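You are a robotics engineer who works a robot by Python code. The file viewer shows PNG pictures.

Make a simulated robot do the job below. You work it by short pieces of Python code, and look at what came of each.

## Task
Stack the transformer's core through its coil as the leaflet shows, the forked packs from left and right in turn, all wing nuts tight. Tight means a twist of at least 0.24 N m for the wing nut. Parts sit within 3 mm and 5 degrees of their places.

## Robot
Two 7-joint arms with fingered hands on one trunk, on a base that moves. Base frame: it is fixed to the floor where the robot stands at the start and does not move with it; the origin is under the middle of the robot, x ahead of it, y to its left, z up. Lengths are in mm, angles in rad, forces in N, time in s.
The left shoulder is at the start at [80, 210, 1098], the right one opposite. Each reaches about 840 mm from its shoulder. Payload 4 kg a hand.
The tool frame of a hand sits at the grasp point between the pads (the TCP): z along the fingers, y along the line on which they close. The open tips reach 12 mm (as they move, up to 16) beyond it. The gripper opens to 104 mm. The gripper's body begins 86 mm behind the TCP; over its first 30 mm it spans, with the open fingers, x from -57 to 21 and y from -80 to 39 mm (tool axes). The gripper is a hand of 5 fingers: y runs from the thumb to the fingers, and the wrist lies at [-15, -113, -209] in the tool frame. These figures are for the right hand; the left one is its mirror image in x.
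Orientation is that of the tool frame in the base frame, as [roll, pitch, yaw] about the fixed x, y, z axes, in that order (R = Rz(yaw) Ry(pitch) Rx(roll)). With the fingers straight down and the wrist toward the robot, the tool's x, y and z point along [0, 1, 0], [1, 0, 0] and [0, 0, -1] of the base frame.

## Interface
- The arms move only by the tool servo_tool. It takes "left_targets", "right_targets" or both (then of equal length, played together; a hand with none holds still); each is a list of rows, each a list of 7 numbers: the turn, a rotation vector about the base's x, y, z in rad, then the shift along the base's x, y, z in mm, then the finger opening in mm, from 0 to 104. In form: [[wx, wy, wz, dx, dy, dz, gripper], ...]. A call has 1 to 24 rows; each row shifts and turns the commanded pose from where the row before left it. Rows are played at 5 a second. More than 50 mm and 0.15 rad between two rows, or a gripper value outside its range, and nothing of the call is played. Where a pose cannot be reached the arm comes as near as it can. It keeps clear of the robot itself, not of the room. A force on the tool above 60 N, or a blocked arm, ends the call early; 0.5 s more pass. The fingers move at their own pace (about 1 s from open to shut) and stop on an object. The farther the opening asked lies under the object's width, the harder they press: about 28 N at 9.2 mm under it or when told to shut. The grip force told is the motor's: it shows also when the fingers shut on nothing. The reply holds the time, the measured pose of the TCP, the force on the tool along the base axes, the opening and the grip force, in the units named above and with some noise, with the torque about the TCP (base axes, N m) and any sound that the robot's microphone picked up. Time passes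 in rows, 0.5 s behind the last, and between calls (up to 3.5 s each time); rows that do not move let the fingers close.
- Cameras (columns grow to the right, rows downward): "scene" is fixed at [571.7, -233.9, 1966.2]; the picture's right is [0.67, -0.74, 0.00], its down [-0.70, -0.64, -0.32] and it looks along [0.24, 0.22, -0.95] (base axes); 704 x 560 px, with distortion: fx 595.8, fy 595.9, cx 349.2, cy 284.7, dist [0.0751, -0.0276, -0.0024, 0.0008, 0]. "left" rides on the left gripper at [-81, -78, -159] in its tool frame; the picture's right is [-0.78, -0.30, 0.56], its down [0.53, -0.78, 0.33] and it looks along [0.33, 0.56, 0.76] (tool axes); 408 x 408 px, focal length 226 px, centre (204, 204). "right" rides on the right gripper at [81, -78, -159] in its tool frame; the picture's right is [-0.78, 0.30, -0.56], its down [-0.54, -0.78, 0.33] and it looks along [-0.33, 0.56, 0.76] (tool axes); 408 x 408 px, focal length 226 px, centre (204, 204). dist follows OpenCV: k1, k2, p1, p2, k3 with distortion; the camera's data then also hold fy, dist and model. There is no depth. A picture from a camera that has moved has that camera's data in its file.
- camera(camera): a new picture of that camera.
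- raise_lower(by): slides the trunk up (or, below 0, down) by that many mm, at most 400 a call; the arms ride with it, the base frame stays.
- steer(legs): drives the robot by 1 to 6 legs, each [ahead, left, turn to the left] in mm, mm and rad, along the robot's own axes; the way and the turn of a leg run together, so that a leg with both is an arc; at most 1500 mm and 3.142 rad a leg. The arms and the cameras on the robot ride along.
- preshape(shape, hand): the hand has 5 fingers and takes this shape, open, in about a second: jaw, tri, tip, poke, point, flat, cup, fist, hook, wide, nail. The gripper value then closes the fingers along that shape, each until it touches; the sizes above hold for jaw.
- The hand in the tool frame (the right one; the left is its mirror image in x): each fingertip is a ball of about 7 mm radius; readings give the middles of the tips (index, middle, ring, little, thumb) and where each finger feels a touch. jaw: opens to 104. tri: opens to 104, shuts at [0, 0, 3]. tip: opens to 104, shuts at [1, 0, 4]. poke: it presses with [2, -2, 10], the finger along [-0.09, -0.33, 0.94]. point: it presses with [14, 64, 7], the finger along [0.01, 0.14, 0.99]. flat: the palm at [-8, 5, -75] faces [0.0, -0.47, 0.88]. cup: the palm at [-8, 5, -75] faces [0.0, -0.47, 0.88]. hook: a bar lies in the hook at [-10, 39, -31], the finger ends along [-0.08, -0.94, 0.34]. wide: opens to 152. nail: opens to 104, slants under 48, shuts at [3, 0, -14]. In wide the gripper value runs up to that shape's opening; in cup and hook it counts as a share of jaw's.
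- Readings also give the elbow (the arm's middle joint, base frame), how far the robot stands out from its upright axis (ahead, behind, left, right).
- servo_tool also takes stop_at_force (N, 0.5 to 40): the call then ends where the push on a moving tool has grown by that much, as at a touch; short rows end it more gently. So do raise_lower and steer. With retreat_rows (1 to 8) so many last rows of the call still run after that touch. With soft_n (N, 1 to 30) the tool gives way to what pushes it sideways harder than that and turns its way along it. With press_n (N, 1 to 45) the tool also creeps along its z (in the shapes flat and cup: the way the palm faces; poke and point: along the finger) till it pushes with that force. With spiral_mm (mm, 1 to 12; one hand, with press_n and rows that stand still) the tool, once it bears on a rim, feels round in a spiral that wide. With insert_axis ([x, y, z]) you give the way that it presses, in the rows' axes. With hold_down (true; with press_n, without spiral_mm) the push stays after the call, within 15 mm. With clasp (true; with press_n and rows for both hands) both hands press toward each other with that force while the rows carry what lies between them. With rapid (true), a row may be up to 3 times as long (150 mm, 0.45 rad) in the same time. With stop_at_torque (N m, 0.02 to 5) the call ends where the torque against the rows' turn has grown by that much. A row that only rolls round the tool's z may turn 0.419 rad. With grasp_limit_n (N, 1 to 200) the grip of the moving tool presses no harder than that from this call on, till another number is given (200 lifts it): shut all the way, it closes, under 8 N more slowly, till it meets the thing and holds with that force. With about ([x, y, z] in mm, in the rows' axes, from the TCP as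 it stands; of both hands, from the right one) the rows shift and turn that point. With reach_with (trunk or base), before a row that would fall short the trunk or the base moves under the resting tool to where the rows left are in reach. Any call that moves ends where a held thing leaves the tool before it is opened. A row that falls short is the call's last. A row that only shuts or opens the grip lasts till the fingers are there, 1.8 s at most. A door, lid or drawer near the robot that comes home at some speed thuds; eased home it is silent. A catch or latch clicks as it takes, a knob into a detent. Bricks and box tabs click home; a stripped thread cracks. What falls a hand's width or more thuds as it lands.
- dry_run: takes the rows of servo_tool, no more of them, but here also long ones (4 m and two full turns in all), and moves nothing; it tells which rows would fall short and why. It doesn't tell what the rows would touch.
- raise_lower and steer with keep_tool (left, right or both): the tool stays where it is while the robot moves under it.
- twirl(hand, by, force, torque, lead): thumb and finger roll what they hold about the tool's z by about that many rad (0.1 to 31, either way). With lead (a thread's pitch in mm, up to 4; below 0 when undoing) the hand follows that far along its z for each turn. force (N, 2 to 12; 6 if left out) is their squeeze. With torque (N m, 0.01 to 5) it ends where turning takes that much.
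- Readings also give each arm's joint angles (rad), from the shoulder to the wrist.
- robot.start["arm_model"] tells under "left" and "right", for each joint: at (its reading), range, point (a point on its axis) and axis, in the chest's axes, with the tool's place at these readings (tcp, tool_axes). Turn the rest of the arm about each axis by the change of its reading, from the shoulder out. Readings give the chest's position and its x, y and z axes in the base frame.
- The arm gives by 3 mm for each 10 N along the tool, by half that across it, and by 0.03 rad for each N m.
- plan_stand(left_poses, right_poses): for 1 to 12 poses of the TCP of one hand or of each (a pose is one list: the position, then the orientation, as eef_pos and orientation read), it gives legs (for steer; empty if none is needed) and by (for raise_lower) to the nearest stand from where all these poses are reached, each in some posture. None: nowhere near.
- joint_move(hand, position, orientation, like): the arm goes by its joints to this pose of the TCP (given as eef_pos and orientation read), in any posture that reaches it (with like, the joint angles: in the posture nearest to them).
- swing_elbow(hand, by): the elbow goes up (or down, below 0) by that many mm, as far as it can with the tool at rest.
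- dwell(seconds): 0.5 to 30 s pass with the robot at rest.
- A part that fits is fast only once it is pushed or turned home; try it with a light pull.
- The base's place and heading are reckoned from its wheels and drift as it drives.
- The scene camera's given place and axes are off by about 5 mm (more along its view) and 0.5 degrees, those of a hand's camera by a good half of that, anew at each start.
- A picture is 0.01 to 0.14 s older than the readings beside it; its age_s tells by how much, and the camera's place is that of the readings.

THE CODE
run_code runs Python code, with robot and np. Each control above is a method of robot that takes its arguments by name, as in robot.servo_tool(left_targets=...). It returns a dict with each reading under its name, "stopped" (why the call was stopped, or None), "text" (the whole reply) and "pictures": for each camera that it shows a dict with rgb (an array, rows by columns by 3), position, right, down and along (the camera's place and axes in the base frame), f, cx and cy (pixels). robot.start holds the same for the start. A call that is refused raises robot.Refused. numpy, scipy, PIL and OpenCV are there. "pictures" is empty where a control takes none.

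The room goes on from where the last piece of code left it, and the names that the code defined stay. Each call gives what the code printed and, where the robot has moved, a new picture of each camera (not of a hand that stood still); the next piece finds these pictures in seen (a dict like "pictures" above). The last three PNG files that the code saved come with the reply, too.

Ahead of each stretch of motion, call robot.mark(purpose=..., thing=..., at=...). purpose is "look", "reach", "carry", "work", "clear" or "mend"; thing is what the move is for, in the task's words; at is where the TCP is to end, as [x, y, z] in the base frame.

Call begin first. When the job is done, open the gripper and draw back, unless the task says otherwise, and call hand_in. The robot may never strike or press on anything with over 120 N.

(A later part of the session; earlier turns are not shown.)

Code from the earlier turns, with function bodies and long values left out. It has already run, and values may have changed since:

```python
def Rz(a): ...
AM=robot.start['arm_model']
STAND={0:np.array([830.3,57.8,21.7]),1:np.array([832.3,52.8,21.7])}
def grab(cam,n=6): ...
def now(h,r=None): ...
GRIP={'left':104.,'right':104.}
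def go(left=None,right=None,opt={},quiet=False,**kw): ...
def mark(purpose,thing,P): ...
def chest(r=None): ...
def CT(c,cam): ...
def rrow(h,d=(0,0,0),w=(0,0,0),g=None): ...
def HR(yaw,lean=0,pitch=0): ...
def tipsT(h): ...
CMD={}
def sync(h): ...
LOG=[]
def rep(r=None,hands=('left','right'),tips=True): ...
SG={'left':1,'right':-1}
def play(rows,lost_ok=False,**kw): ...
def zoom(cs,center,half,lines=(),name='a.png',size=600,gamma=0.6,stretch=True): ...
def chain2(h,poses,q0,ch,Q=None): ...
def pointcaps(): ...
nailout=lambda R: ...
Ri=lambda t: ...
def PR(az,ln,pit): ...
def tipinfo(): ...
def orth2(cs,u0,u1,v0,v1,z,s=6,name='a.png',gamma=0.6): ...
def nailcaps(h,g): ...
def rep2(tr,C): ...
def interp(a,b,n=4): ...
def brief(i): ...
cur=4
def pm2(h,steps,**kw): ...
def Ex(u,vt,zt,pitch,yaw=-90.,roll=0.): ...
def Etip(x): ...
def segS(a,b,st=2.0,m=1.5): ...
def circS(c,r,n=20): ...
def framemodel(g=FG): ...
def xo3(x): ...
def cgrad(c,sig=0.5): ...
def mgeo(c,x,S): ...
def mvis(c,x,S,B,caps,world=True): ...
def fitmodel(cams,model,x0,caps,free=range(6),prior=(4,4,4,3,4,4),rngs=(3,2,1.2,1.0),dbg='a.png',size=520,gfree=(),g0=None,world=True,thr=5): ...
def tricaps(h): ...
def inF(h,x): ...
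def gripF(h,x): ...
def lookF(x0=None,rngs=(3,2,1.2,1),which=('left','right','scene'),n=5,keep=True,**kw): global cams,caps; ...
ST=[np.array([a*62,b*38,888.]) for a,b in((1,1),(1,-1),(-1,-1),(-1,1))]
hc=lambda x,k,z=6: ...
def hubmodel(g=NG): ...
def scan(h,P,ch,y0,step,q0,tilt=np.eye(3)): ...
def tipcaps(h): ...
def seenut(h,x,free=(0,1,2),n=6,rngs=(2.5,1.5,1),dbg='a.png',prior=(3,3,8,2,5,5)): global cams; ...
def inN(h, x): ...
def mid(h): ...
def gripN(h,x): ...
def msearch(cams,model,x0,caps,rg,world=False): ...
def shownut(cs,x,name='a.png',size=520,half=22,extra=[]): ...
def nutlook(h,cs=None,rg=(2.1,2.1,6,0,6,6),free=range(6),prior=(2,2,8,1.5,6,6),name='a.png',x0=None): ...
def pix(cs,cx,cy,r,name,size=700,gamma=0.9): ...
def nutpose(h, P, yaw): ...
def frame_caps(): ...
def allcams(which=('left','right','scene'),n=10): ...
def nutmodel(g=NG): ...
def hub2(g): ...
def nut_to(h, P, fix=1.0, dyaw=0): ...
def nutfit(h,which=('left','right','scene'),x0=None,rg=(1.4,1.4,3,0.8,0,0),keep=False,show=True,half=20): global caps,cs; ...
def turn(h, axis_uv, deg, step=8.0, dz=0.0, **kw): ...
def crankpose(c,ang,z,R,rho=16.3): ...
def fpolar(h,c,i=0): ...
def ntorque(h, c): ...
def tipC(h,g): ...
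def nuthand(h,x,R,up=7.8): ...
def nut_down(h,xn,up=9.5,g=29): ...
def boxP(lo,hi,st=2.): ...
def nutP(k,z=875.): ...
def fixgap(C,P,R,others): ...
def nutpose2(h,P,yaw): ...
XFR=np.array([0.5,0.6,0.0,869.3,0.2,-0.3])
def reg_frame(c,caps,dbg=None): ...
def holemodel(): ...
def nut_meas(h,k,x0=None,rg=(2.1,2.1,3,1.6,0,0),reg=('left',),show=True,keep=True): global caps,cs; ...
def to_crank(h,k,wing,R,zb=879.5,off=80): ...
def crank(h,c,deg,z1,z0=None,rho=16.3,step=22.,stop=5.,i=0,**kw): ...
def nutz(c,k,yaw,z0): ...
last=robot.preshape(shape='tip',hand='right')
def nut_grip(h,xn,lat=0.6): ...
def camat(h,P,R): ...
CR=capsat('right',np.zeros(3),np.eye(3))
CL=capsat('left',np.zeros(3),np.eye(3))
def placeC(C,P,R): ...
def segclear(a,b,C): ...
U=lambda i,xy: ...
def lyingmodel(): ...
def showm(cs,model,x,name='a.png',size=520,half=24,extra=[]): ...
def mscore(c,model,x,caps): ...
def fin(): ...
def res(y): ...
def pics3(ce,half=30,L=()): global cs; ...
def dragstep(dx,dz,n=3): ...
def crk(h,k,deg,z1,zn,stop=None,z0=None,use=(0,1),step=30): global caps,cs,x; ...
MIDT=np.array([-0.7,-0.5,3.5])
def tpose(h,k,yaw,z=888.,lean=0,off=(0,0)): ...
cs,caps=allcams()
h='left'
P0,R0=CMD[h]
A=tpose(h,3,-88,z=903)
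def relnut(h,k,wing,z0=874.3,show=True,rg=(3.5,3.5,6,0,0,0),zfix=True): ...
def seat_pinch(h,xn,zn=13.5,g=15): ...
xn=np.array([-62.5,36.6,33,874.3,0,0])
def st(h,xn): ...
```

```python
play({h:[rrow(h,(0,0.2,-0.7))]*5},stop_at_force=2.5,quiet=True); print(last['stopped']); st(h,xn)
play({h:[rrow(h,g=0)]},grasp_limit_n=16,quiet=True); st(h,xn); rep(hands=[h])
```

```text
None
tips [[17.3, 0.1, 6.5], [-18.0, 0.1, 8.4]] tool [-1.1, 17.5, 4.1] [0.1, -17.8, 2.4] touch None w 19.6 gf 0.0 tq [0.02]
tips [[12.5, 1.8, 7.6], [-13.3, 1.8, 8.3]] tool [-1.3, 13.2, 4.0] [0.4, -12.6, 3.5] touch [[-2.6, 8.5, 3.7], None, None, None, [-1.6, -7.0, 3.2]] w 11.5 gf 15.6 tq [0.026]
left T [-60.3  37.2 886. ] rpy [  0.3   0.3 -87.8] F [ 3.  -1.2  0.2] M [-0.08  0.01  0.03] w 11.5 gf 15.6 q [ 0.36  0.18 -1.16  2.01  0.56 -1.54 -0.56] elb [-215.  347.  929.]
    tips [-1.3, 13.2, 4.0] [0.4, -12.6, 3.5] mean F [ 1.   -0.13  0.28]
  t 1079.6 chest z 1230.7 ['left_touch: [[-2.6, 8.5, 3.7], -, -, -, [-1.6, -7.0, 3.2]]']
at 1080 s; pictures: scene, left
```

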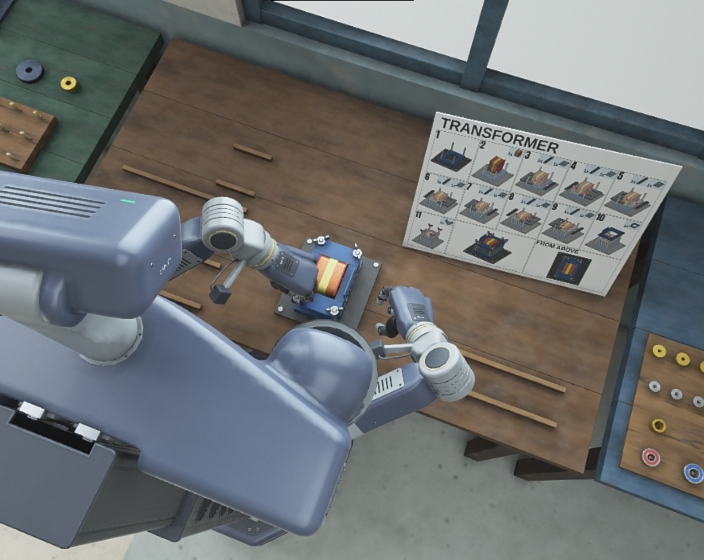

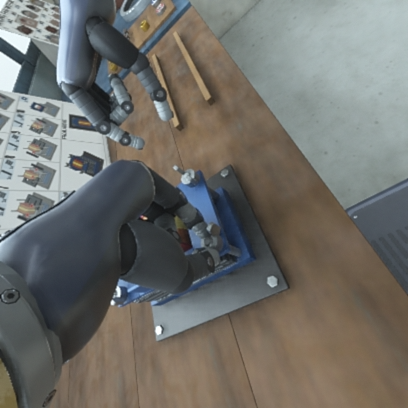

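```python
mark('work','wing nut (tighten it)',now(h)[0])
def wingang(k,a0,z0=874.2,use=(1,2),rg=24,show=True):
    global cs,caps
    cs,caps=allcams(); cc=[cs[i] for i in use]; y=msearch(cc,nutmodel,np.r_[ST[k][:2],a0,z0,0,0],caps,(0,0,rg,0.8,0,0)); y=fitmodel(cc,nutmodel,y,caps,free=(2,3),rngs=(1,0.8),world=False,dbg=None,thr=4)
    if show: shownut(cs,y,half=28)
    return y
turn(h,xn[:2],-36,step=4,stop_at_torque=0.3); st(h,xn); y=wingang(3,15)
```

```text
left T [-57.4  32.2 886.4] rpy [   0.5   -0.1 -123.5] F [ 8.6 -8.5  2. ] M [0.04 0.09 0.09] w 11.5 gf 16.0 q [ 0.2   0.52 -1.11  1.75  1.07 -1.61 -0.99] elb [-115.  360.  965.]
    tips [-9.8, 12.9, 4.3] [-4.7, -10.9, 3.3] mean F 
  t 1081.9 chest z 1231.4 ['left_touch: [[-8.6, 8.7, 4.3], -, -, -, [-6.2, -6.6, 3.3]]']
tips [[14.2, -0.1, 7.7], [-10.2, -0.1, 8.7]] tool [-9.8, 12.9, 4.3] [-4.7, -10.9, 3.3] touch [[-8.6, 8.7, 4.3], None, None, None, [-6.2, -6.6, 3.3]] w 11.5 gf 16.0 tq [0.085]
 loc left [ 0.15 -0.02  0.08 -0.01 -0.07 -0.08] [7] 1 cost 2.1
 loc right [ 0.2   0.73  0.17  0.16 -0.03 -0.17] [38] 2 cost 5.3
fit [-62.    38.    -7.36 874.34   0.     0.  ] n [3, 7] rms 0.28 sd [3.2 0.7] {}
at 1082 s; pictures: scene, left, a.png
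```

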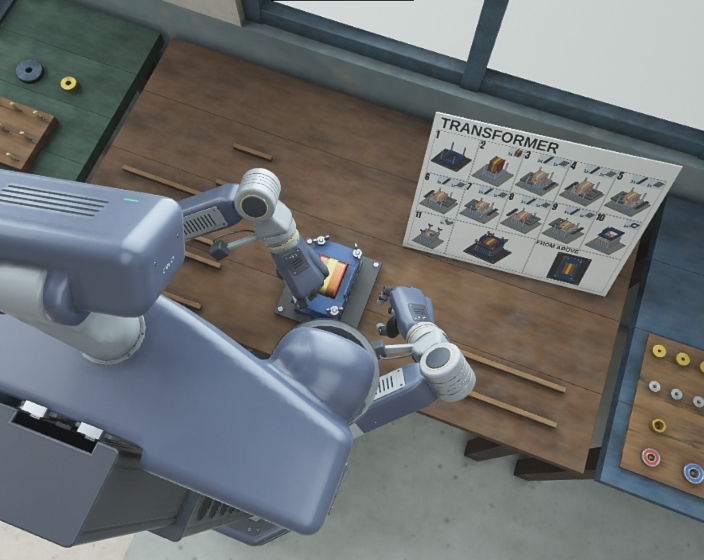

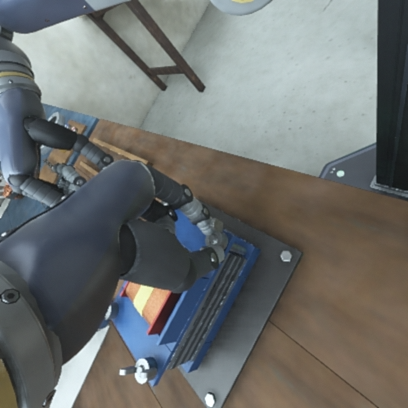

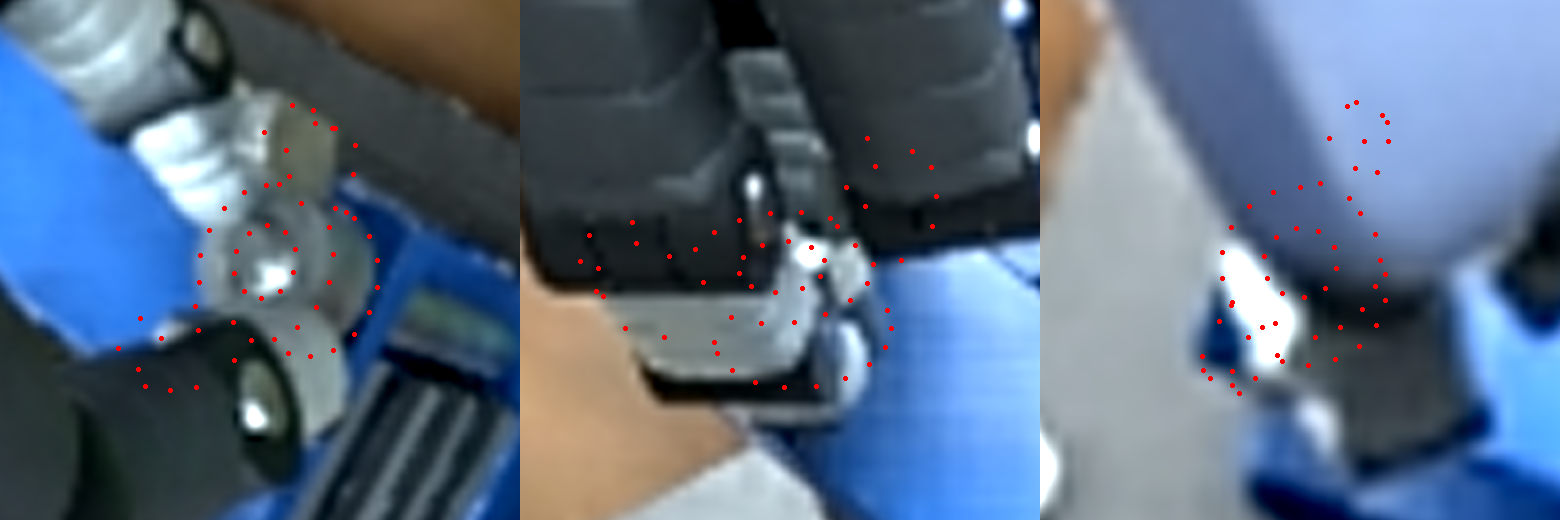

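```python
last=robot.dwell(seconds=0.6); rep(hands=[h]); st(h,xn); print(CMD[h][0]); print(LOG[-1][0]['left'][0], LOG[-1][1])
cs,caps=allcams(); y=msearch(cs[:1],nutmodel,np.r_[ST[3][:2],0,874.2,0,0],caps,(1.4,1.4,21,0,0,0)); y=fitmodel(cs[:1],nutmodel,y,caps,free=(0,1,2),rngs=(1,0.8),world=False,dbg=None,thr=4)
zoom(cs,np.r_[ST[3][:2],890],70,name='a.png',size=520,gamma=0.8)
```

```text
left T [-60.7  34.2 885.4] rpy [  -0.1   -0.1 -124.1] F [1.1 0.2 3.1] M [-0.05  0.03 -0.06] w 11.1 gf 16.5 q [ 0.2   0.52 -1.11  1.75  1.08 -1.62 -0.99] elb [-115.  360.  965.]
    tips [-3.1, 12.5, 4.8] [-5.5, -11.6, 2.9] mean F [ 4.19 -4.25  2.11]
  t 1082.5 chest z 1230.3 ['left_touch: [[-3.4, 8.3, 4.8], -, -, -, [-6.9, -8.4, 3.0]]']
tips [[13.4, -1.6, 6.3], [-10.8, -1.6, 8.2]] tool [-3.1, 12.5, 4.8] [-5.5, -11.6, 2.9] touch [[-3.4, 8.3, 4.8], None, None, None, [-6.9, -8.4, 3.0]] w 11.1 gf 16.5 tq [-0.057]
[-57.43559376  32.15442912 886.4       ]
[0.0, 0.0, -0.04597452663789942, 0.0, 0.0, 0.0, 0.0] {'about': [-1.8297006272118848, -1.3878146777834688, 0.0], 'stop_at_torque': 0.3}
 loc left [ 0.68  0.31 -0.09  0.05 -0.14 -0.02] [6] 1 cost 2.2
 loc right [ 0.07  0.69  0.22  0.17 -0.01 -0.15] [38] 2 cost 5.5
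fit [-62.69  37.45  22.55 874.2    0.     0.  ] n [42] rms 0.26 sd [0.3 0.4 2.3] {}
at 1083 s; pictures: scene, a.png
```

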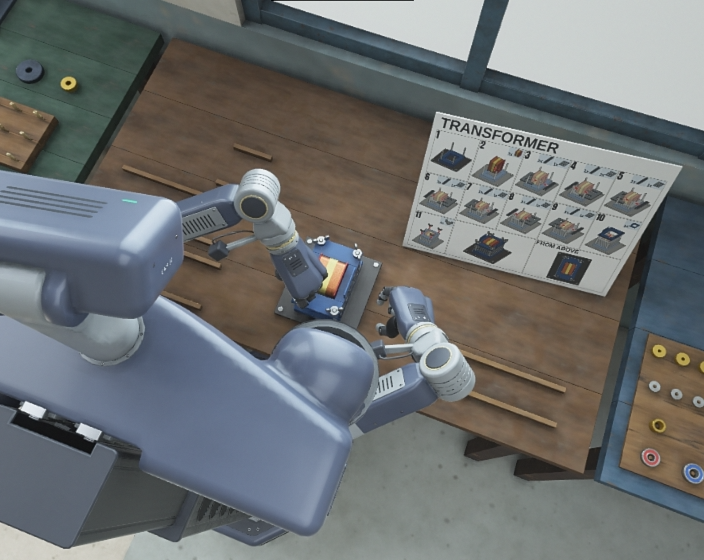

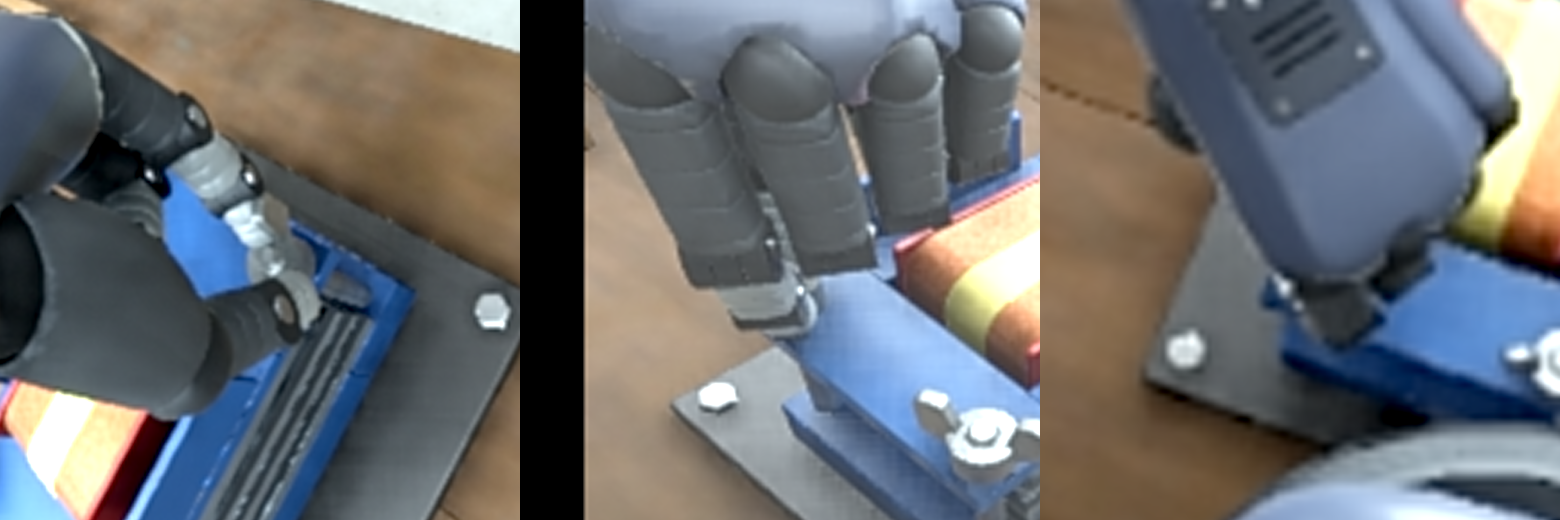

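```python
def tqs(h,c,n=4,show=True):
    global last
    o=[]
    for i in range(n):
        last=robot.dwell(seconds=0.5); Z=Rz(-np.radians(STAND[cur][2])); o.append(ntorque(h,c)[0])
        if show: print(now(h)[0].round(1),'F',(Z@last[h+'_ft_force']).round(1),'mean',(Z@last[h+'_mean force']).round(1),'tq',o[-1],last[h+'_fingertips'][0],last[h+'_fingertips'][4],last[h+'_gripper_force'])
    return round(float(np.mean(o)),3)
play({h:[rrow(h)]*2},grasp_limit_n=11,quiet=True)
print(tqs(h,xn[:2],3))
cs,caps=allcams(); y=msearch(cs[:1],nutmodel,np.r_[ST[3][:2],10,874.2,0,0],caps,(1.4,1.4,24,0,0,0)); y=fitmodel(cs[:1],nutmodel,y,caps,free=(0,1,2),rngs=(1,0.8),world=False,dbg=None,thr=4); shownut(cs[:1],y,half=28,size=700,extra=[(tipsT(h)[[0,4]],'lime')])
```

```text
[-62.1  34.7 885.7] F [ 1.4 -0.5  2.4] mean [ 2.4 -1.1  3.2] tq 0.052 [-0.2, 12.3, 4.5] [-5.6, -11.1, 3.4] 11.5
[-61.9  35.9 885.8] F [ 1.8 -0.9  3. ] mean [ 1.3 -0.7  2.5] tq 0.061 [-0.2, 12.3, 4.5] [-4.4, -13.0, 2.4] 11.4
[-62.5  36.8 885.3] F [0.3 0.3 3.8] mean [ 0.5 -0.4  3. ] tq 0.09 [-0.2, 12.3, 4.5] [-2.9, -11.7, 3.3] 10.9
0.068
 loc left [-0.1   0.51 -0.2   0.09 -0.03 -0.12] [6] 1 cost 2.7
 loc right [ 0.04  1.01  0.11  0.2  -0.01 -0.12] [37] 2 cost 6.2
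fit [-62.29  37.01  36.79 874.2    0.     0.  ] n [33] rms 0.24 sd [0.3 0.4 2.4] {}
at 1085 s; pictures: scene, a.png
```

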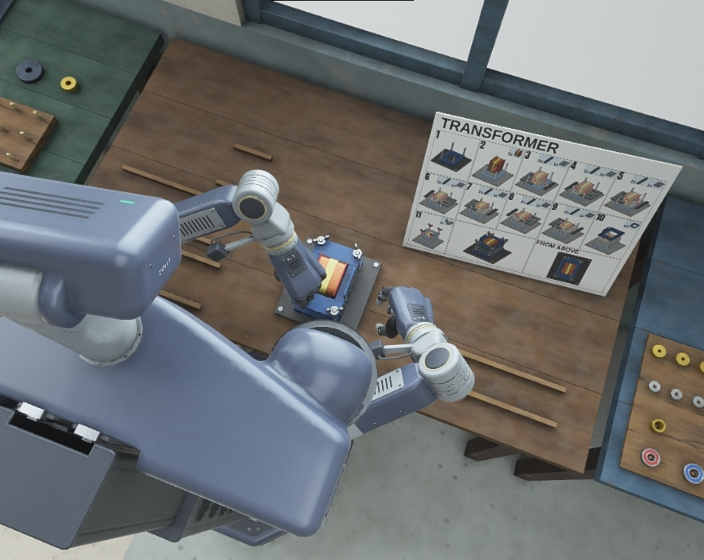

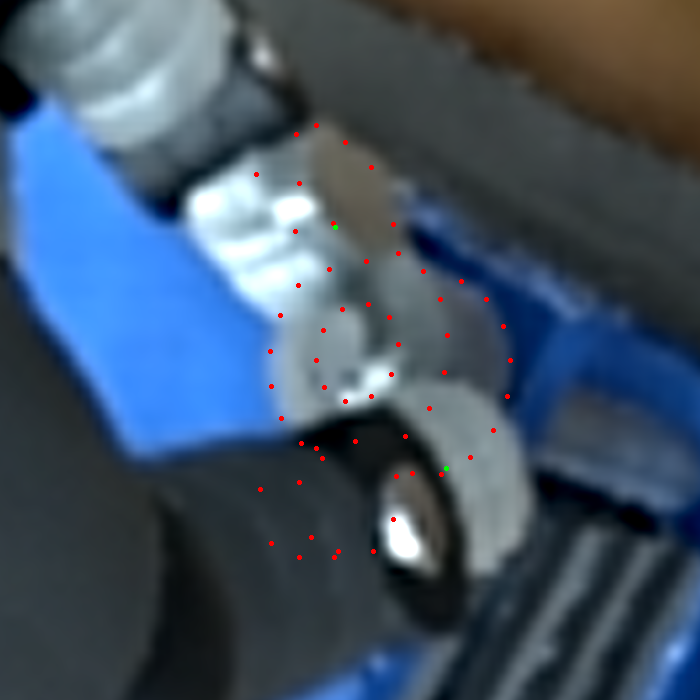

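```python
def wingL(h,k,a0,rg=24,z0=874.2):
    global cs,caps
    cs,caps=allcams(); i=0 if h=='left' else 1; y=msearch([cs[i]],nutmodel,np.r_[ST[k][:2],a0,z0,0,0],caps,(1.4,1.4,rg,0,0,0)); y=fitmodel([cs[i]],nutmodel,y,caps,free=(0,1,2),rngs=(1,0.8),world=False,dbg=None,thr=4); shownut(cs,y,half=28,extra=[(tipsT(h)[[0,4]],'lime')])
    d=tipsT(h)[0]-tipsT(h)[4]; print('tips line',round(np.degrees(np.arctan2(d[1],d[0])),1)); return y
turn(h,xn[:2],-22,step=3,stop_at_torque=0.28); st(h,xn); print(tqs(h,xn[:2],2)); y=wingL(h,3,15)
```

```text
left T [-62.8  36.4 885. ] rpy [   0.     0.4 -145.9] F [-0.2  1.7  0.2] M [-0.01 -0.01  0.09] w 12.1 gf 11.0 q [ 0.07  0.67 -1.1   1.59  1.26 -1.72 -1.26] elb [-73. 343. 985.]
    tips [-1.0, 12.8, 3.0] [-1.8, -11.2, 3.5] mean F 
  t 1086.8 chest z 1231.2 ['left_touch: [[-1.9, 10.5, 4.5], -, -, -, [-0.8, -8.0, 2.9]]']
tips [[13.1, -1.4, 7.6], [-10.9, -1.4, 7.3]] tool [-1.0, 12.8, 3.0] [-1.8, -11.2, 3.5] touch [[-1.9, 10.5, 4.5], None, None, None, [-0.8, -8.0, 2.9]] w 12.1 gf 11.0 tq [0.089]
[-62.9  36.4 884.9] F [-1.3  2.   0.3] mean [-1.4  1.9 -0.1] tq 0.109 [-1.0, 12.8, 3.0] [-1.8, -11.2, 3.5] 10.8
[-62.9  36.4 884.9] F [-0.1  2.2  0.8] mean [-1.5  1.7  0.2] tq 0.149 [-1.0, 12.8, 3.0] [-1.8, -11.2, 3.5] 10.8
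0.129
 loc left [ 0.2   0.63 -0.22  0.11 -0.04 -0.01] [5] 1 cost 1.2
 loc right [ 0.01  1.    0.13  0.21 -0.01 -0.13] [37] 2 cost 6.7
fit [-63.1   36.61  20.51 874.2    0.     0.  ] n [33] rms 0.31 sd [0.5 0.4 2.3] {}
tips line -143.9
at 1088 s; pictures: scene, left, a.png
```

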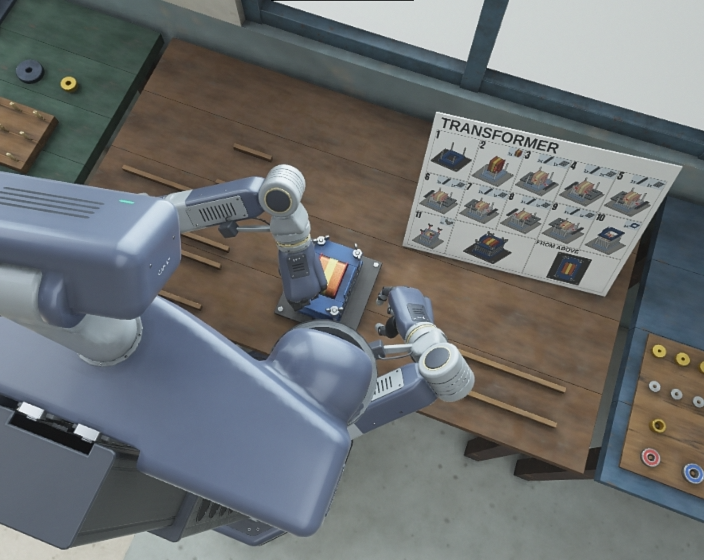

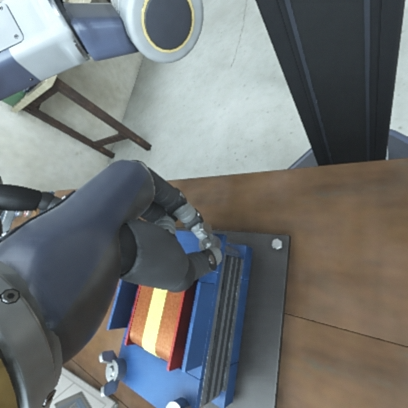

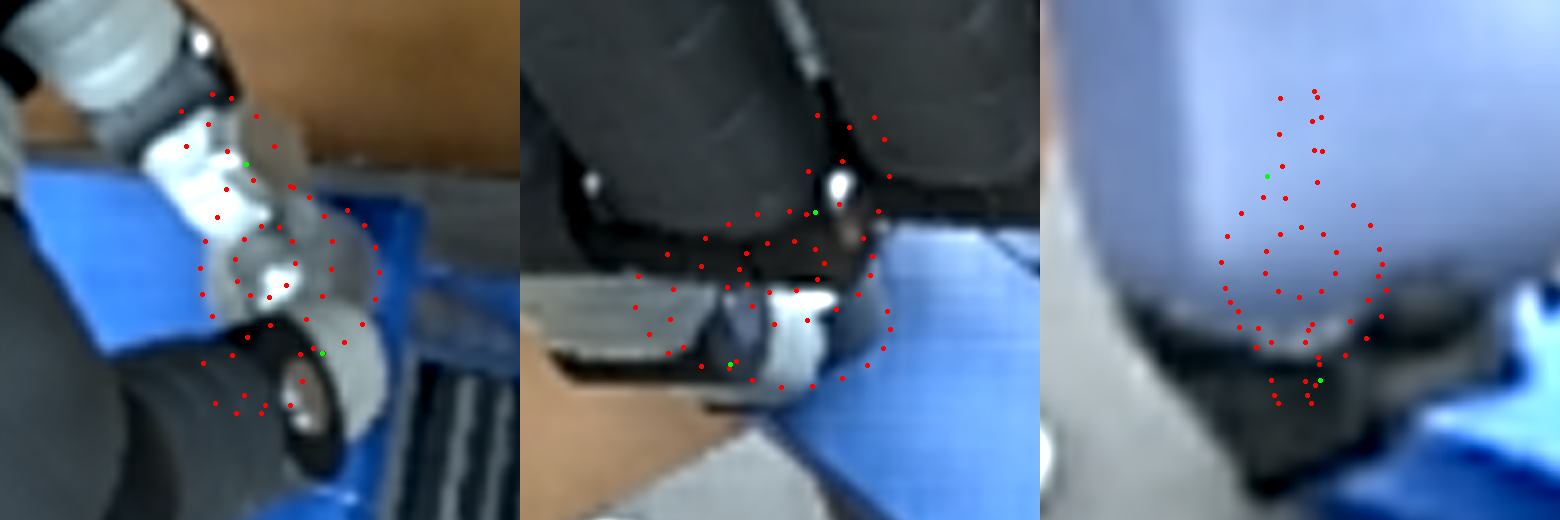

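```python
C13=np.vstack([tipC('left',11)[:30],CL[30:]])
for k in range(4):
    print(k,' '.join('%d:%.0f'%(y,fixgap(C13[[2,3,4,5,6,7,8,9,17,18,19,20,21,22,23,24]+list(range(30,len(C13)))],*tpose('left',k,y,z=882),[j for j in range(4) if j!=k])) for y in range(30,-196,-15)))
turn(h,xn[:2],-16,step=3,stop_at_torque=0.22); st(h,xn); print(tqs(h,xn[:2],2)); y=wingL(h,3,-6,rg=9)
```

```text
0 30:1 15:2 0:2 -15:2 -30:4 -45:9 -60:15 -75:17 -90:16 -105:11 -120:6 -135:2 -150:-0 -165:1 -180:-0 -195:0
1 30:3 15:1 0:3 -15:1 -30:2 -45:5 -60:8 -75:13 -90:17 -105:20 -120:14 -135:7 -150:2 -165:-1 -180:2 -195:-0
2 30:-0 15:1 0:-0 -15:0 -30:4 -45:9 -60:11 -75:16 -90:16 -105:11 -120:7 -135:4 -150:1 -165:2 -180:2 -195:2
3 30:2 15:-1 0:2 -15:-0 -30:1 -45:4 -60:8 -75:13 -90:16 -105:19 -120:14 -135:8 -150:3 -165:1 -180:3 -195:1
left T [-63.   36.7 884.9] rpy [  -0.1    0.  -161.5] F [-1.8  2.   0.6] M [ 0.02 -0.02  0.09] w 12.4 gf 11.4 q [-0.03  0.76 -1.1   1.48  1.35 -1.8  -1.47] elb [ -48.  329. 1005.]
    tips [-1.0, 12.3, 3.8] [-1.4, -11.0, 2.1] mean F 
  t 1089.2 chest z 1231.2 ['left_touch: [[-2.0, 10.4, 2.3], -, -, -, [0.0, -7.9, 4.2]]']
tips [[12.7, -1.4, 6.8], [-10.6, -1.4, 8.5]] tool [-1.0, 12.3, 3.8] [-1.4, -11.0, 2.1] touch [[-2.0, 10.4, 2.3], None, None, None, [0.0, -7.9, 4.2]] w 12.4 gf 11.4 tq [0.089]
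[-63.1  36.7 884.9] F [-3.1  2.   0.1] mean [-3.   1.8 -0. ] tq 0.109 [-1.0, 12.3, 3.8] [-1.4, -11.0, 2.1] 11.3
[-63.   36.7 884.9] F [-3.3  1.7  0.9] mean [-2.6  2.   0.4] tq 0.089 [-1.0, 12.3, 3.8] [-1.4, -11.0, 2.1] 10.9
0.099
 loc left [ 0.37  0.85 -0.38  0.15 -0.08 -0.02] [4] 1 cost 3.4
 loc right [ 0.02  0.94  0.13  0.21 -0.01 -0.13] [36] 2 cost 6.7
fit [-63.54  36.88   0.22 874.2    0.     0.  ] n [26] rms 0.29 sd [0.4 0.4 5. ] {}
tips line -160.7
at 1090 s; pictures: scene, left, a.png
```

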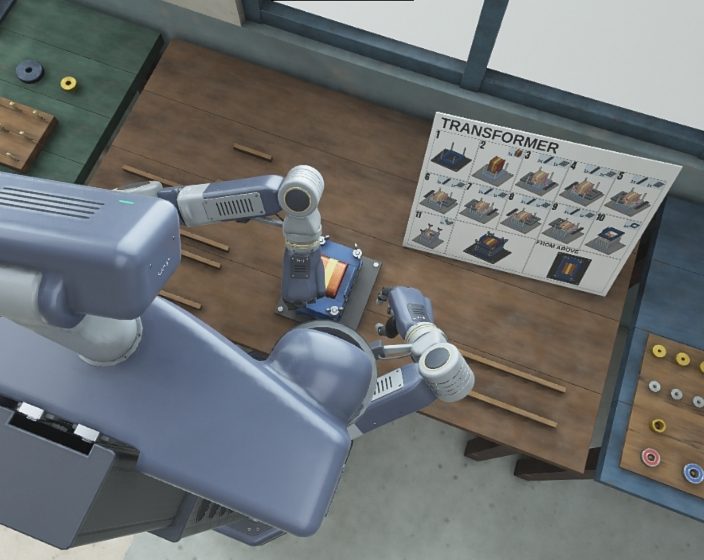

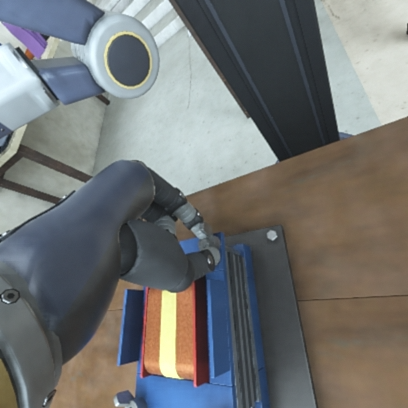

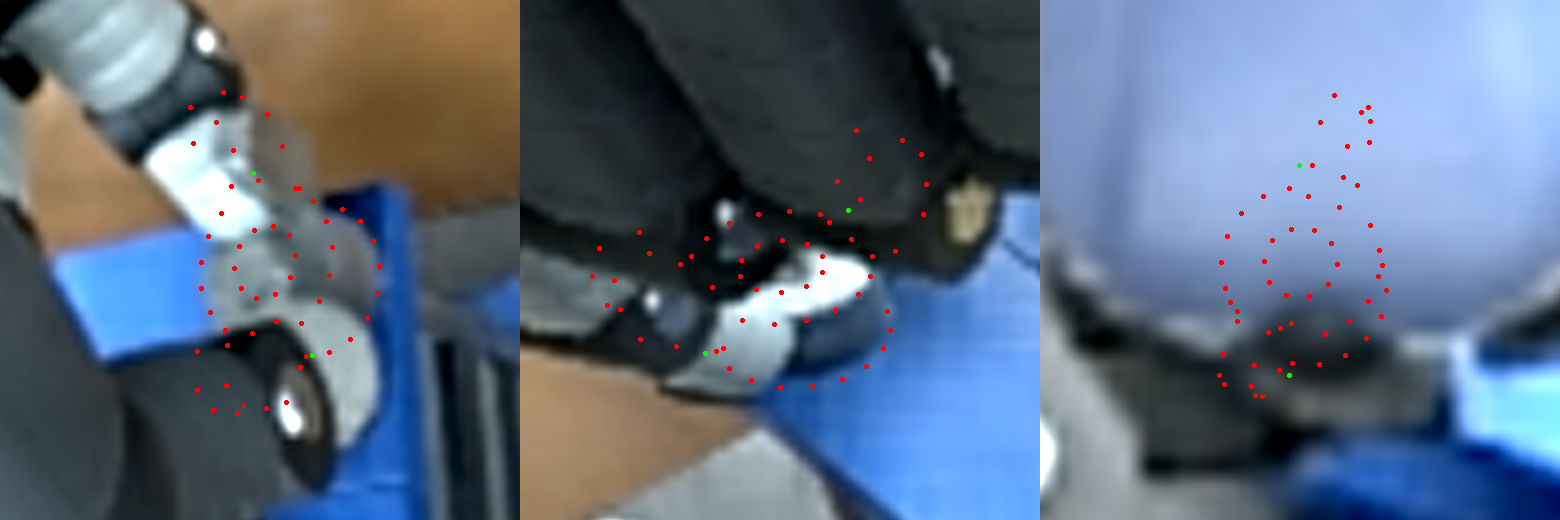

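```python
cs,caps=allcams(n=12)
tab=np.array([[-29,44,897],[-29,47,897],[-29,44,875],[-29,47,875],[-36.7,27.6,889]])
zoom(cs[:2],[-42,42,893],42,lines=[(tab,'red'),(tipsT(h)[[0,4]],'lime')],name='a.png',size=780,gamma=0.6)
print(np.array(AM['left']['range']))
```

```text
loc left [ 0.37  0.86 -0.39  0.15 -0.08 -0.02] [4] 1 cost 3.3
 loc right [ 0.02  1.    0.12  0.21 -0.01 -0.13] [37] 2 cost 7.1
[[-1.8675   1.8675 ]
 [-1.15192  2.16421]
 [-2.56563  2.56563]
 [ 0.03491  2.56563]
 [-2.86234  2.86234]
 [-2.00713  2.00713]
 [-3.00197  3.00197]]
at 1090 s; pictures: a.png
```

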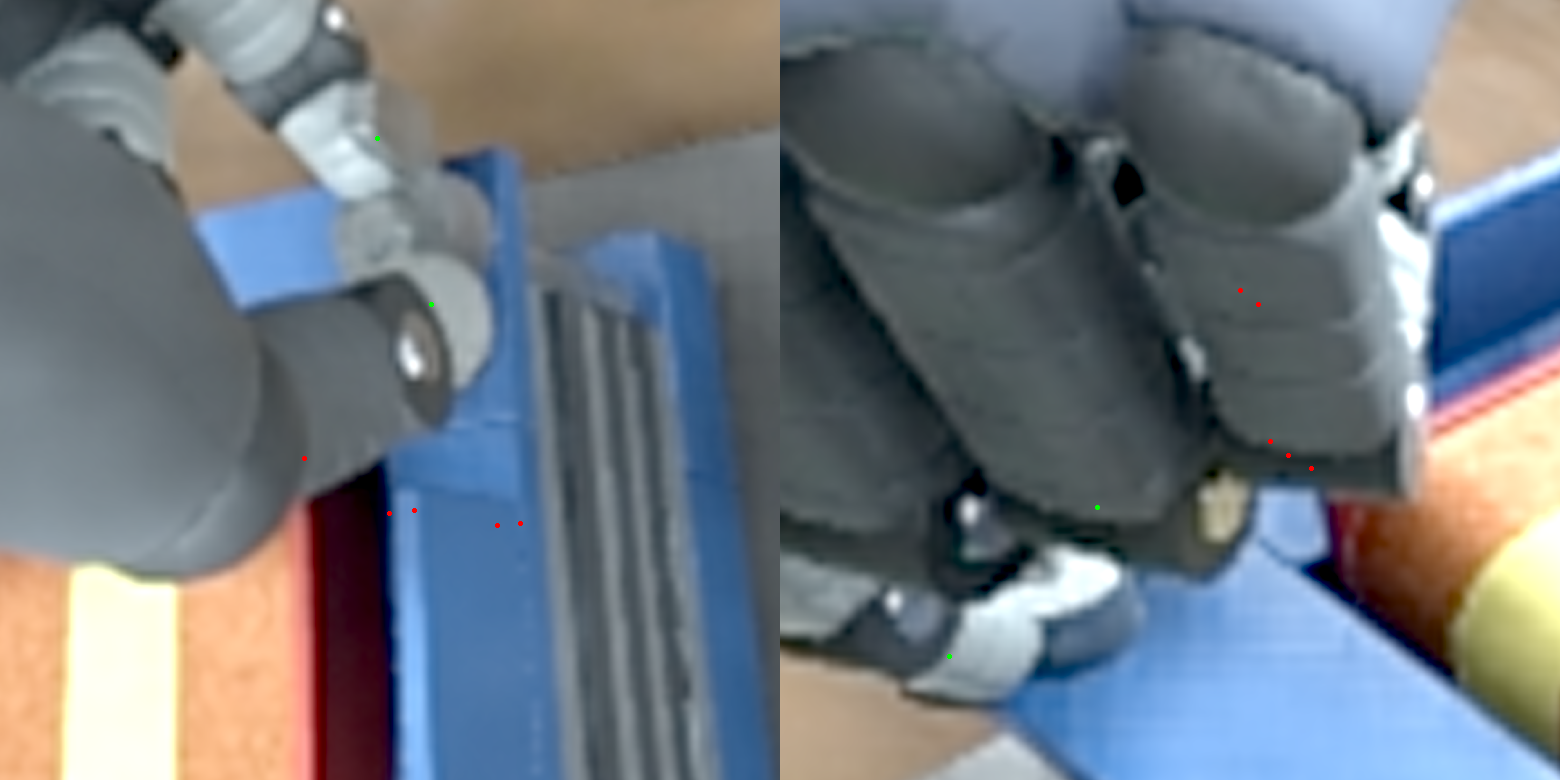

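```python
chain2(h,[now(h)]+[tpose(h,3,y_,z=882) for y_ in (-175,-185,-195,-205)],last['left_joint angles'],chest())
turn(h,[-62.5,36.6],-26,step=3.5,stop_at_torque=0.25); st(h,xn); print(tqs(h,xn[:2],2)); y=wingL(h,3,-33,rg=6)
```

```text
[-63.  37. 885.] [-0.    0.75 -1.11  1.51  1.35 -1.82 -1.47] err 0 mg 0.19 elb [ -47.  327. 1003.] wr [  49.   58. 1094.] leaf (273, 225)
[-62.  37. 886.] [-0.08  0.82 -1.13  1.43  1.4  -1.89 -1.64] err 0 mg 0.12 elb [ -31.  311. 1018.] wr [  52.   32. 1095.] leaf (258, 210)
[-63.  37. 886.] [-0.14  0.87 -1.15  1.38  1.42 -1.94 -1.77] err 0 mg 0.07 elb [ -21.  297. 1028.] wr [  49.   13. 1095.] leaf (250, 203)
[-63.  37. 886.] [-0.19  0.91 -1.17  1.33  1.44 -1.99 -1.9 ] err 0 mg 0.02 elb [ -14.  283. 1038.] wr [  43.   -6. 1095.] leaf (247, 200)
[-63.  38. 886.] [-0.24  0.97 -1.24  1.3   1.47 -2.01 -2.03] err 0 mg 0.0 elb [  -4.  271. 1053.] wr [  34.  -24. 1095.] leaf (249, 201)
left T [-63.7  35.7 884.9] rpy [  0.1   0.1 172.2] F [-2.1 -1.5  0.5] M [ 0.01 -0.    0.14] w 12.5 gf 10.9 q [-0.13  1.02 -1.36  1.32  1.61 -1.8  -1.81] elb [   4.  303. 1069.]
    tips [-1.0, 12.3, 3.8] [0.3, -9.4, 1.6] mean F 
  t 1092.1 chest z 1230.6 ['left_touch: [[-3.0, 9.9, 3.7], -, -, -, [0.9, -9.7, 4.3]]']
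tips [[13.3, 0.8, 6.8], [-8.4, 0.8, 9.0]] tool [-1.0, 12.3, 3.8] [0.3, -9.4, 1.6] touch [[-3.0, 9.9, 3.7], None, None, None, [0.9, -9.7, 4.3]] w 12.5 gf 10.9 tq [0.14]
[-63.6  35.8 884.9] F [-2.1 -1.5  0.5] mean [-1.9 -0.7  1.4] tq 0.18 [-1.0, 12.3, 3.8] [0.3, -9.4, 1.6] 10.5
[-63.6  35.8 884.9] F [-1.9 -0.4  2.4] mean [-2.3 -1.2  0.8] tq 0.159 [-1.0, 12.3, 3.8] [0.3, -9.4, 1.6] 10.9
0.169
 loc left [-0.13  1.51 -0.1   0.21  0.01 -0.09] [] 1 cost 3.7
 loc right [ 0.17  0.61 -0.04  0.11 -0.02 -0.19] [38] 2 cost 6.3
fit [-61.19  36.4  -38.71 874.2    0.     0.  ] n [30] rms 0.31 sd [0.4 0.3 2.8] {}
tips line 168.9
at 1093 s; pictures: scene, left, a.png
```

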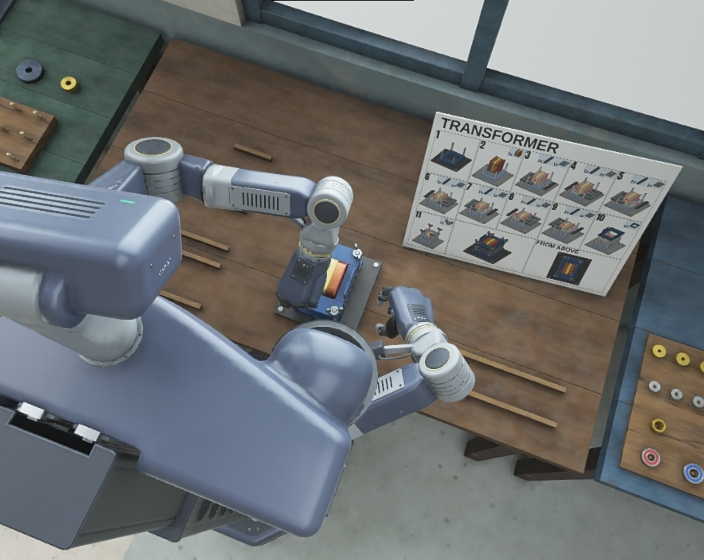

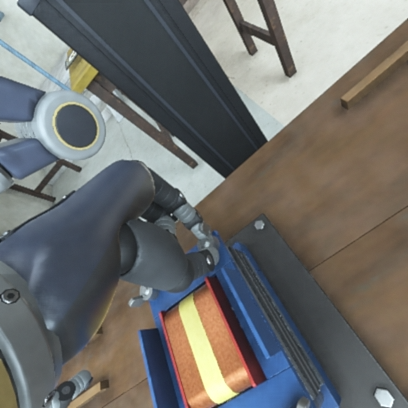

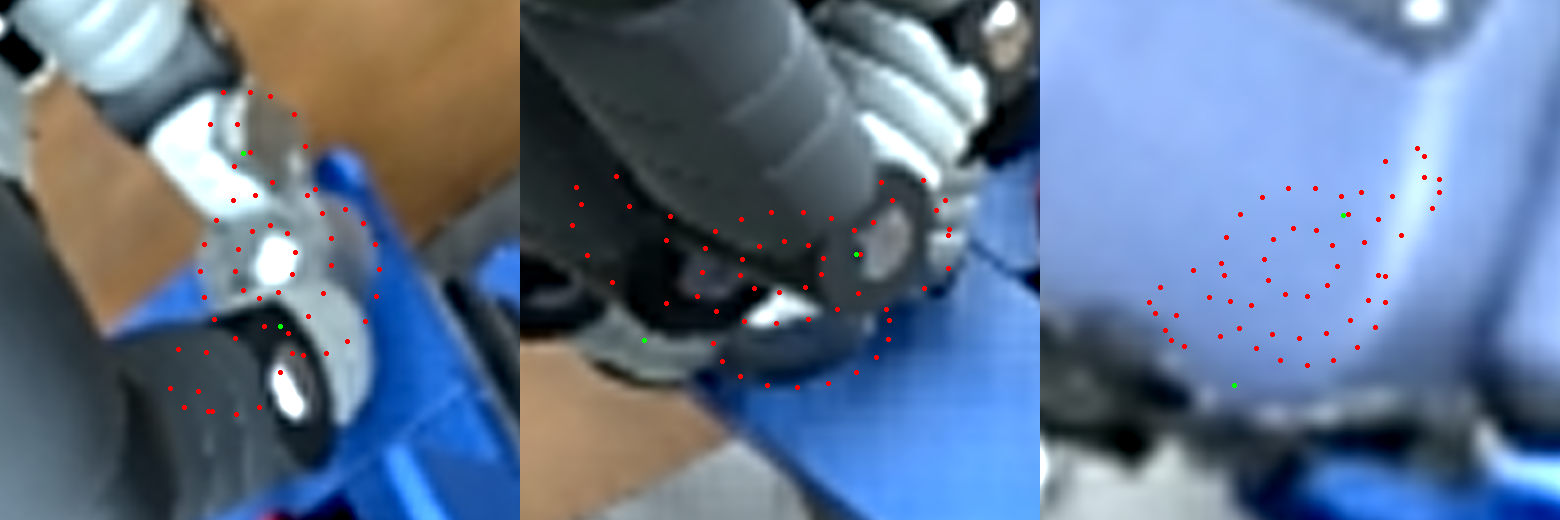

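```python
rows=[rrow(h,(0,0,0),(0,0,-5))]*24
r=robot.dry_run(left_targets=rows); print(r['text'])
QR=placeC(CR,*now('right'))
print(' '.join('%d:%.0f'%(y,(np.linalg.norm(placeC(CL,*tpose('left',3,y,z=882))[:,None,:3]-QR[None,:,:3],axis=2)-CL[:,None,3]-QR[None,:,3]).min()) for y in range(-180,-311,-15)))
print(' '.join('%d:%.0f'%(y,fixgap(C13[[2,3,4,5,6,7,8,9,17,18,19,20,21,22,23,24]+list(range(30,len(C13)))],*tpose('left',3,y,z=882),[0,1,2])) for y in range(-180,-311,-15)))
```

```text
left hand would fall short: row 21, 22, 23, 24 (row 21: joint 7 at its end (1 is at the shoulder); short by 1.0 mm and 0.07 rad; another posture of the arm reaches the last pose; with reach_with the robot looks for a place from which the rows are in reach)
left fingertips at the last pose, as now bent (base frame): [[770.0, 79.0, 882.0], [757.0, 67.0, 945.0], [740.0, 71.0, 952.0], [729.0, 73.0, 956.0], [762.0, 58.0, 884.0]]
-180:103 -195:96 -210:86 -225:73 -240:65 -255:51 -270:29 -285:19 -300:26
-180:3 -195:1 -210:2 -225:5 -240:8 -255:13 -270:17 -285:20 -300:14
at 1093 s; pictures: scene
```

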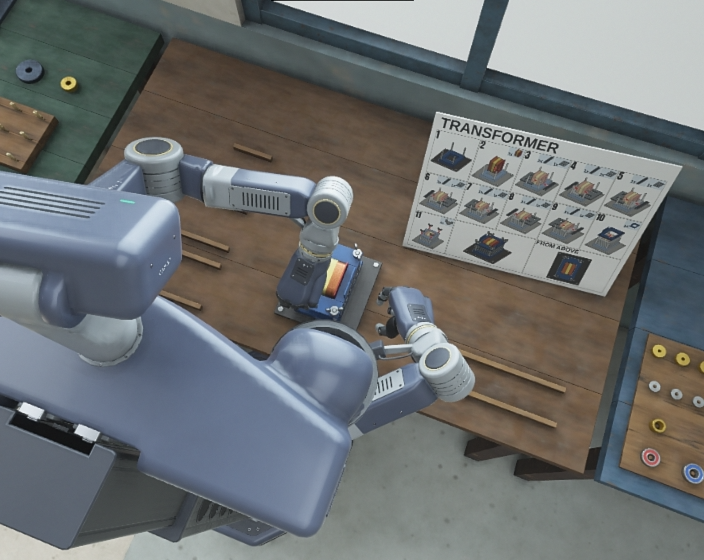

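```python
turn(h,[-62.7,36.4],-36,step=4,stop_at_torque=0.2); st(h,xn); print(tqs(h,xn[:2],2)); y=wingL(h,3,-72,rg=9)
```

```text
left T [-64.1  35.8 884.9] rpy [  0.3  -0.  136.4] F [-2.6 -3.3  0.8] M [-0.02  0.01  0.09] w 11.5 gf 11.1 q [-0.32  1.28 -1.66  1.23  1.8  -1.83 -2.31] elb [  29.  246. 1142.]
    tips [-0.8, 11.7, 3.4] [0.8, -10.3, 1.9] mean F 
  t 1095.3 chest z 1230.3 ['left_touch: [[-2.0, 9.2, 3.3], -, -, -, [1.3, -8.4, 3.6]]']
tips [[12.2, 1.8, 7.2], [-9.9, 1.8, 8.7]] tool [-0.8, 11.7, 3.4] [0.8, -10.3, 1.9] touch [[-2.0, 9.2, 3.3], None, None, None, [1.3, -8.4, 3.6]] w 11.5 gf 11.1 tq [0.093]
[-64.1  35.9 885. ] F [-3.  -2.2  0.1] mean [-2.7 -2.7  0.6] tq 0.082 [-0.7, 12.0, 3.7] [1.1, -11.7, 1.7] 11.2
[-64.1  35.9 885. ] F [-3.1 -2.4  0.9] mean [-2.9 -2.4  0.6] tq 0.112 [-0.7, 12.0, 3.7] [1.1, -11.7, 1.7] 10.8
0.097
 loc left [ 0.03  1.55  0.13  0.22  0.01 -0.11] [] 1 cost 4.2
 loc right [ 0.26  0.66 -0.04  0.1  -0.04 -0.19] [38] 2 cost 6.9
fit [-62.82  36.37 -62.95 874.2    0.     0.  ] n [34] rms 0.28 sd [0.4 0.4 2.2] {}
tips line 131.9
at 1096 s; pictures: scene, left, a.png
```

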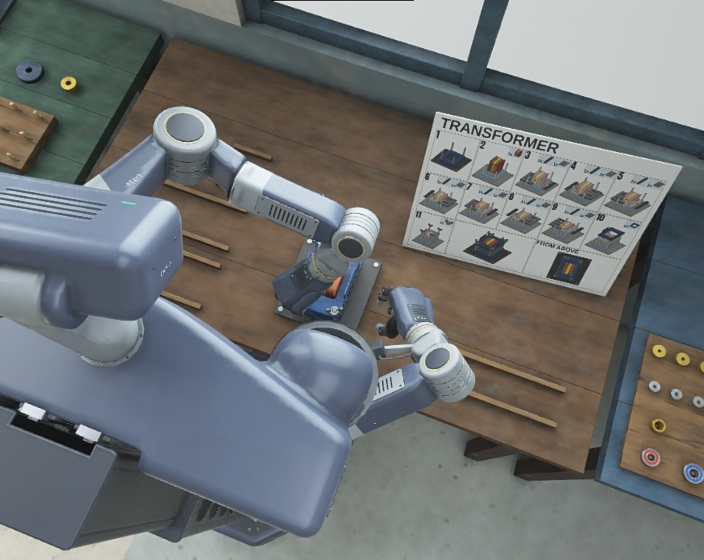

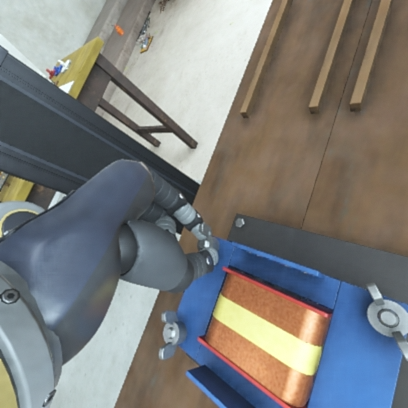

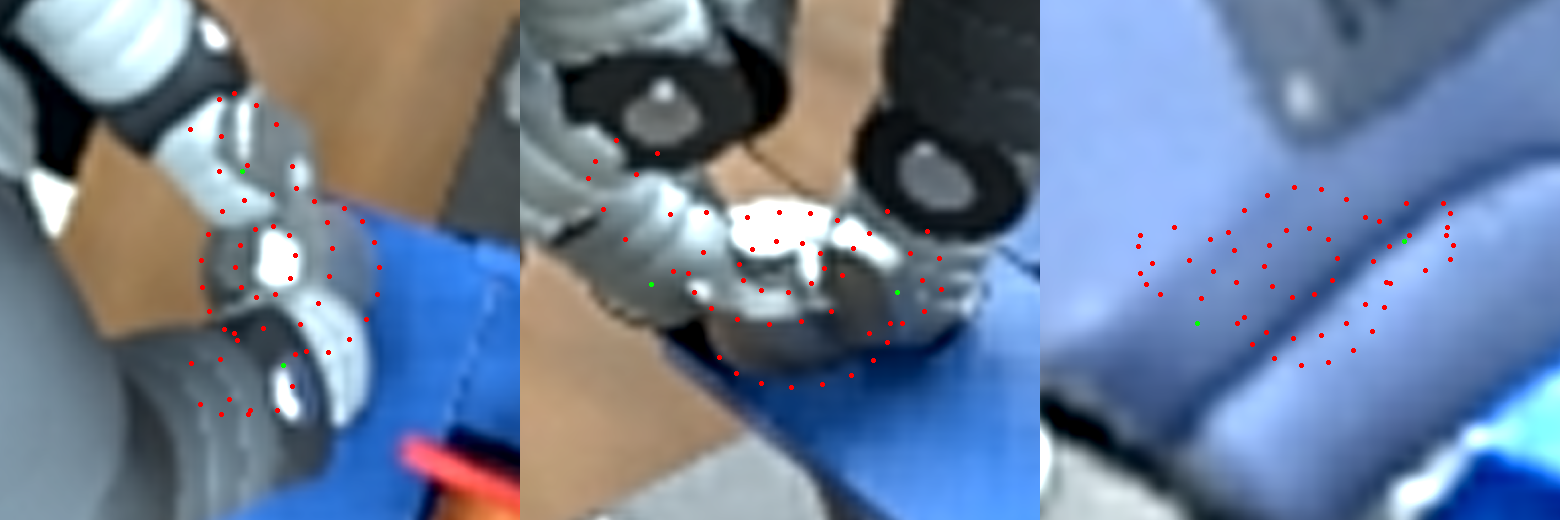

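```python
cs,caps=allcams(n=14)
nc=[((s*[1,1,0]+[0,0,880],13),(s*[1,1,0]+[0,0,893],18)) for s in ST]
xf=fitmodel([cs[1]],framemodel,XFR,caps+nc,rngs=(3,2,1.2,1),prior=(2,2,0.4,1.5,0.4,0.4),dbg=None)
xf=fitmodel(cs,framemodel,XFR,caps+nc,rngs=(3,2,1.2,1),prior=(2,2,0.4,1.5,1,1),dbg=None)
y=msearch(cs[1:2],nutmodel,np.r_[ST[3][:2],-76,874,0,0],caps,(0,0,9,1.6,0,0)); y=fitmodel(cs[1:2],nutmodel,y,caps,free=(2,3),rngs=(1,0.8),world=False,dbg=None,thr=4)
zoom(cs[1:2],[-62,0,875],62,name='a.png',size=1100,gamma=0.7)
```

```text
loc left [ 0.04  1.55  0.13  0.22  0.01 -0.11] [] 1 cost 4.2
 loc right [ 0.24  0.68 -0.05  0.1  -0.03 -0.19] [38] 2 cost 6.7
fit [ -1.14   0.02   0.57 869.42   0.03  -0.5 ] n [246] rms 0.28 sd [0.4 0.3 0.1 0.6 0.2 0.3] {}
fit [ -1.35  -0.63   0.2  869.9   -0.06  -0.56] n [182, 247, 102] rms 0.37 sd [0.1 0.1 0.1 0.2 0.2 0.2] {}
fit [-62.    38.   -78.85 873.29   0.     0.  ] n [30] rms 0.3 sd [2.2 0.3] {}
at 1096 s; pictures: a.png
```

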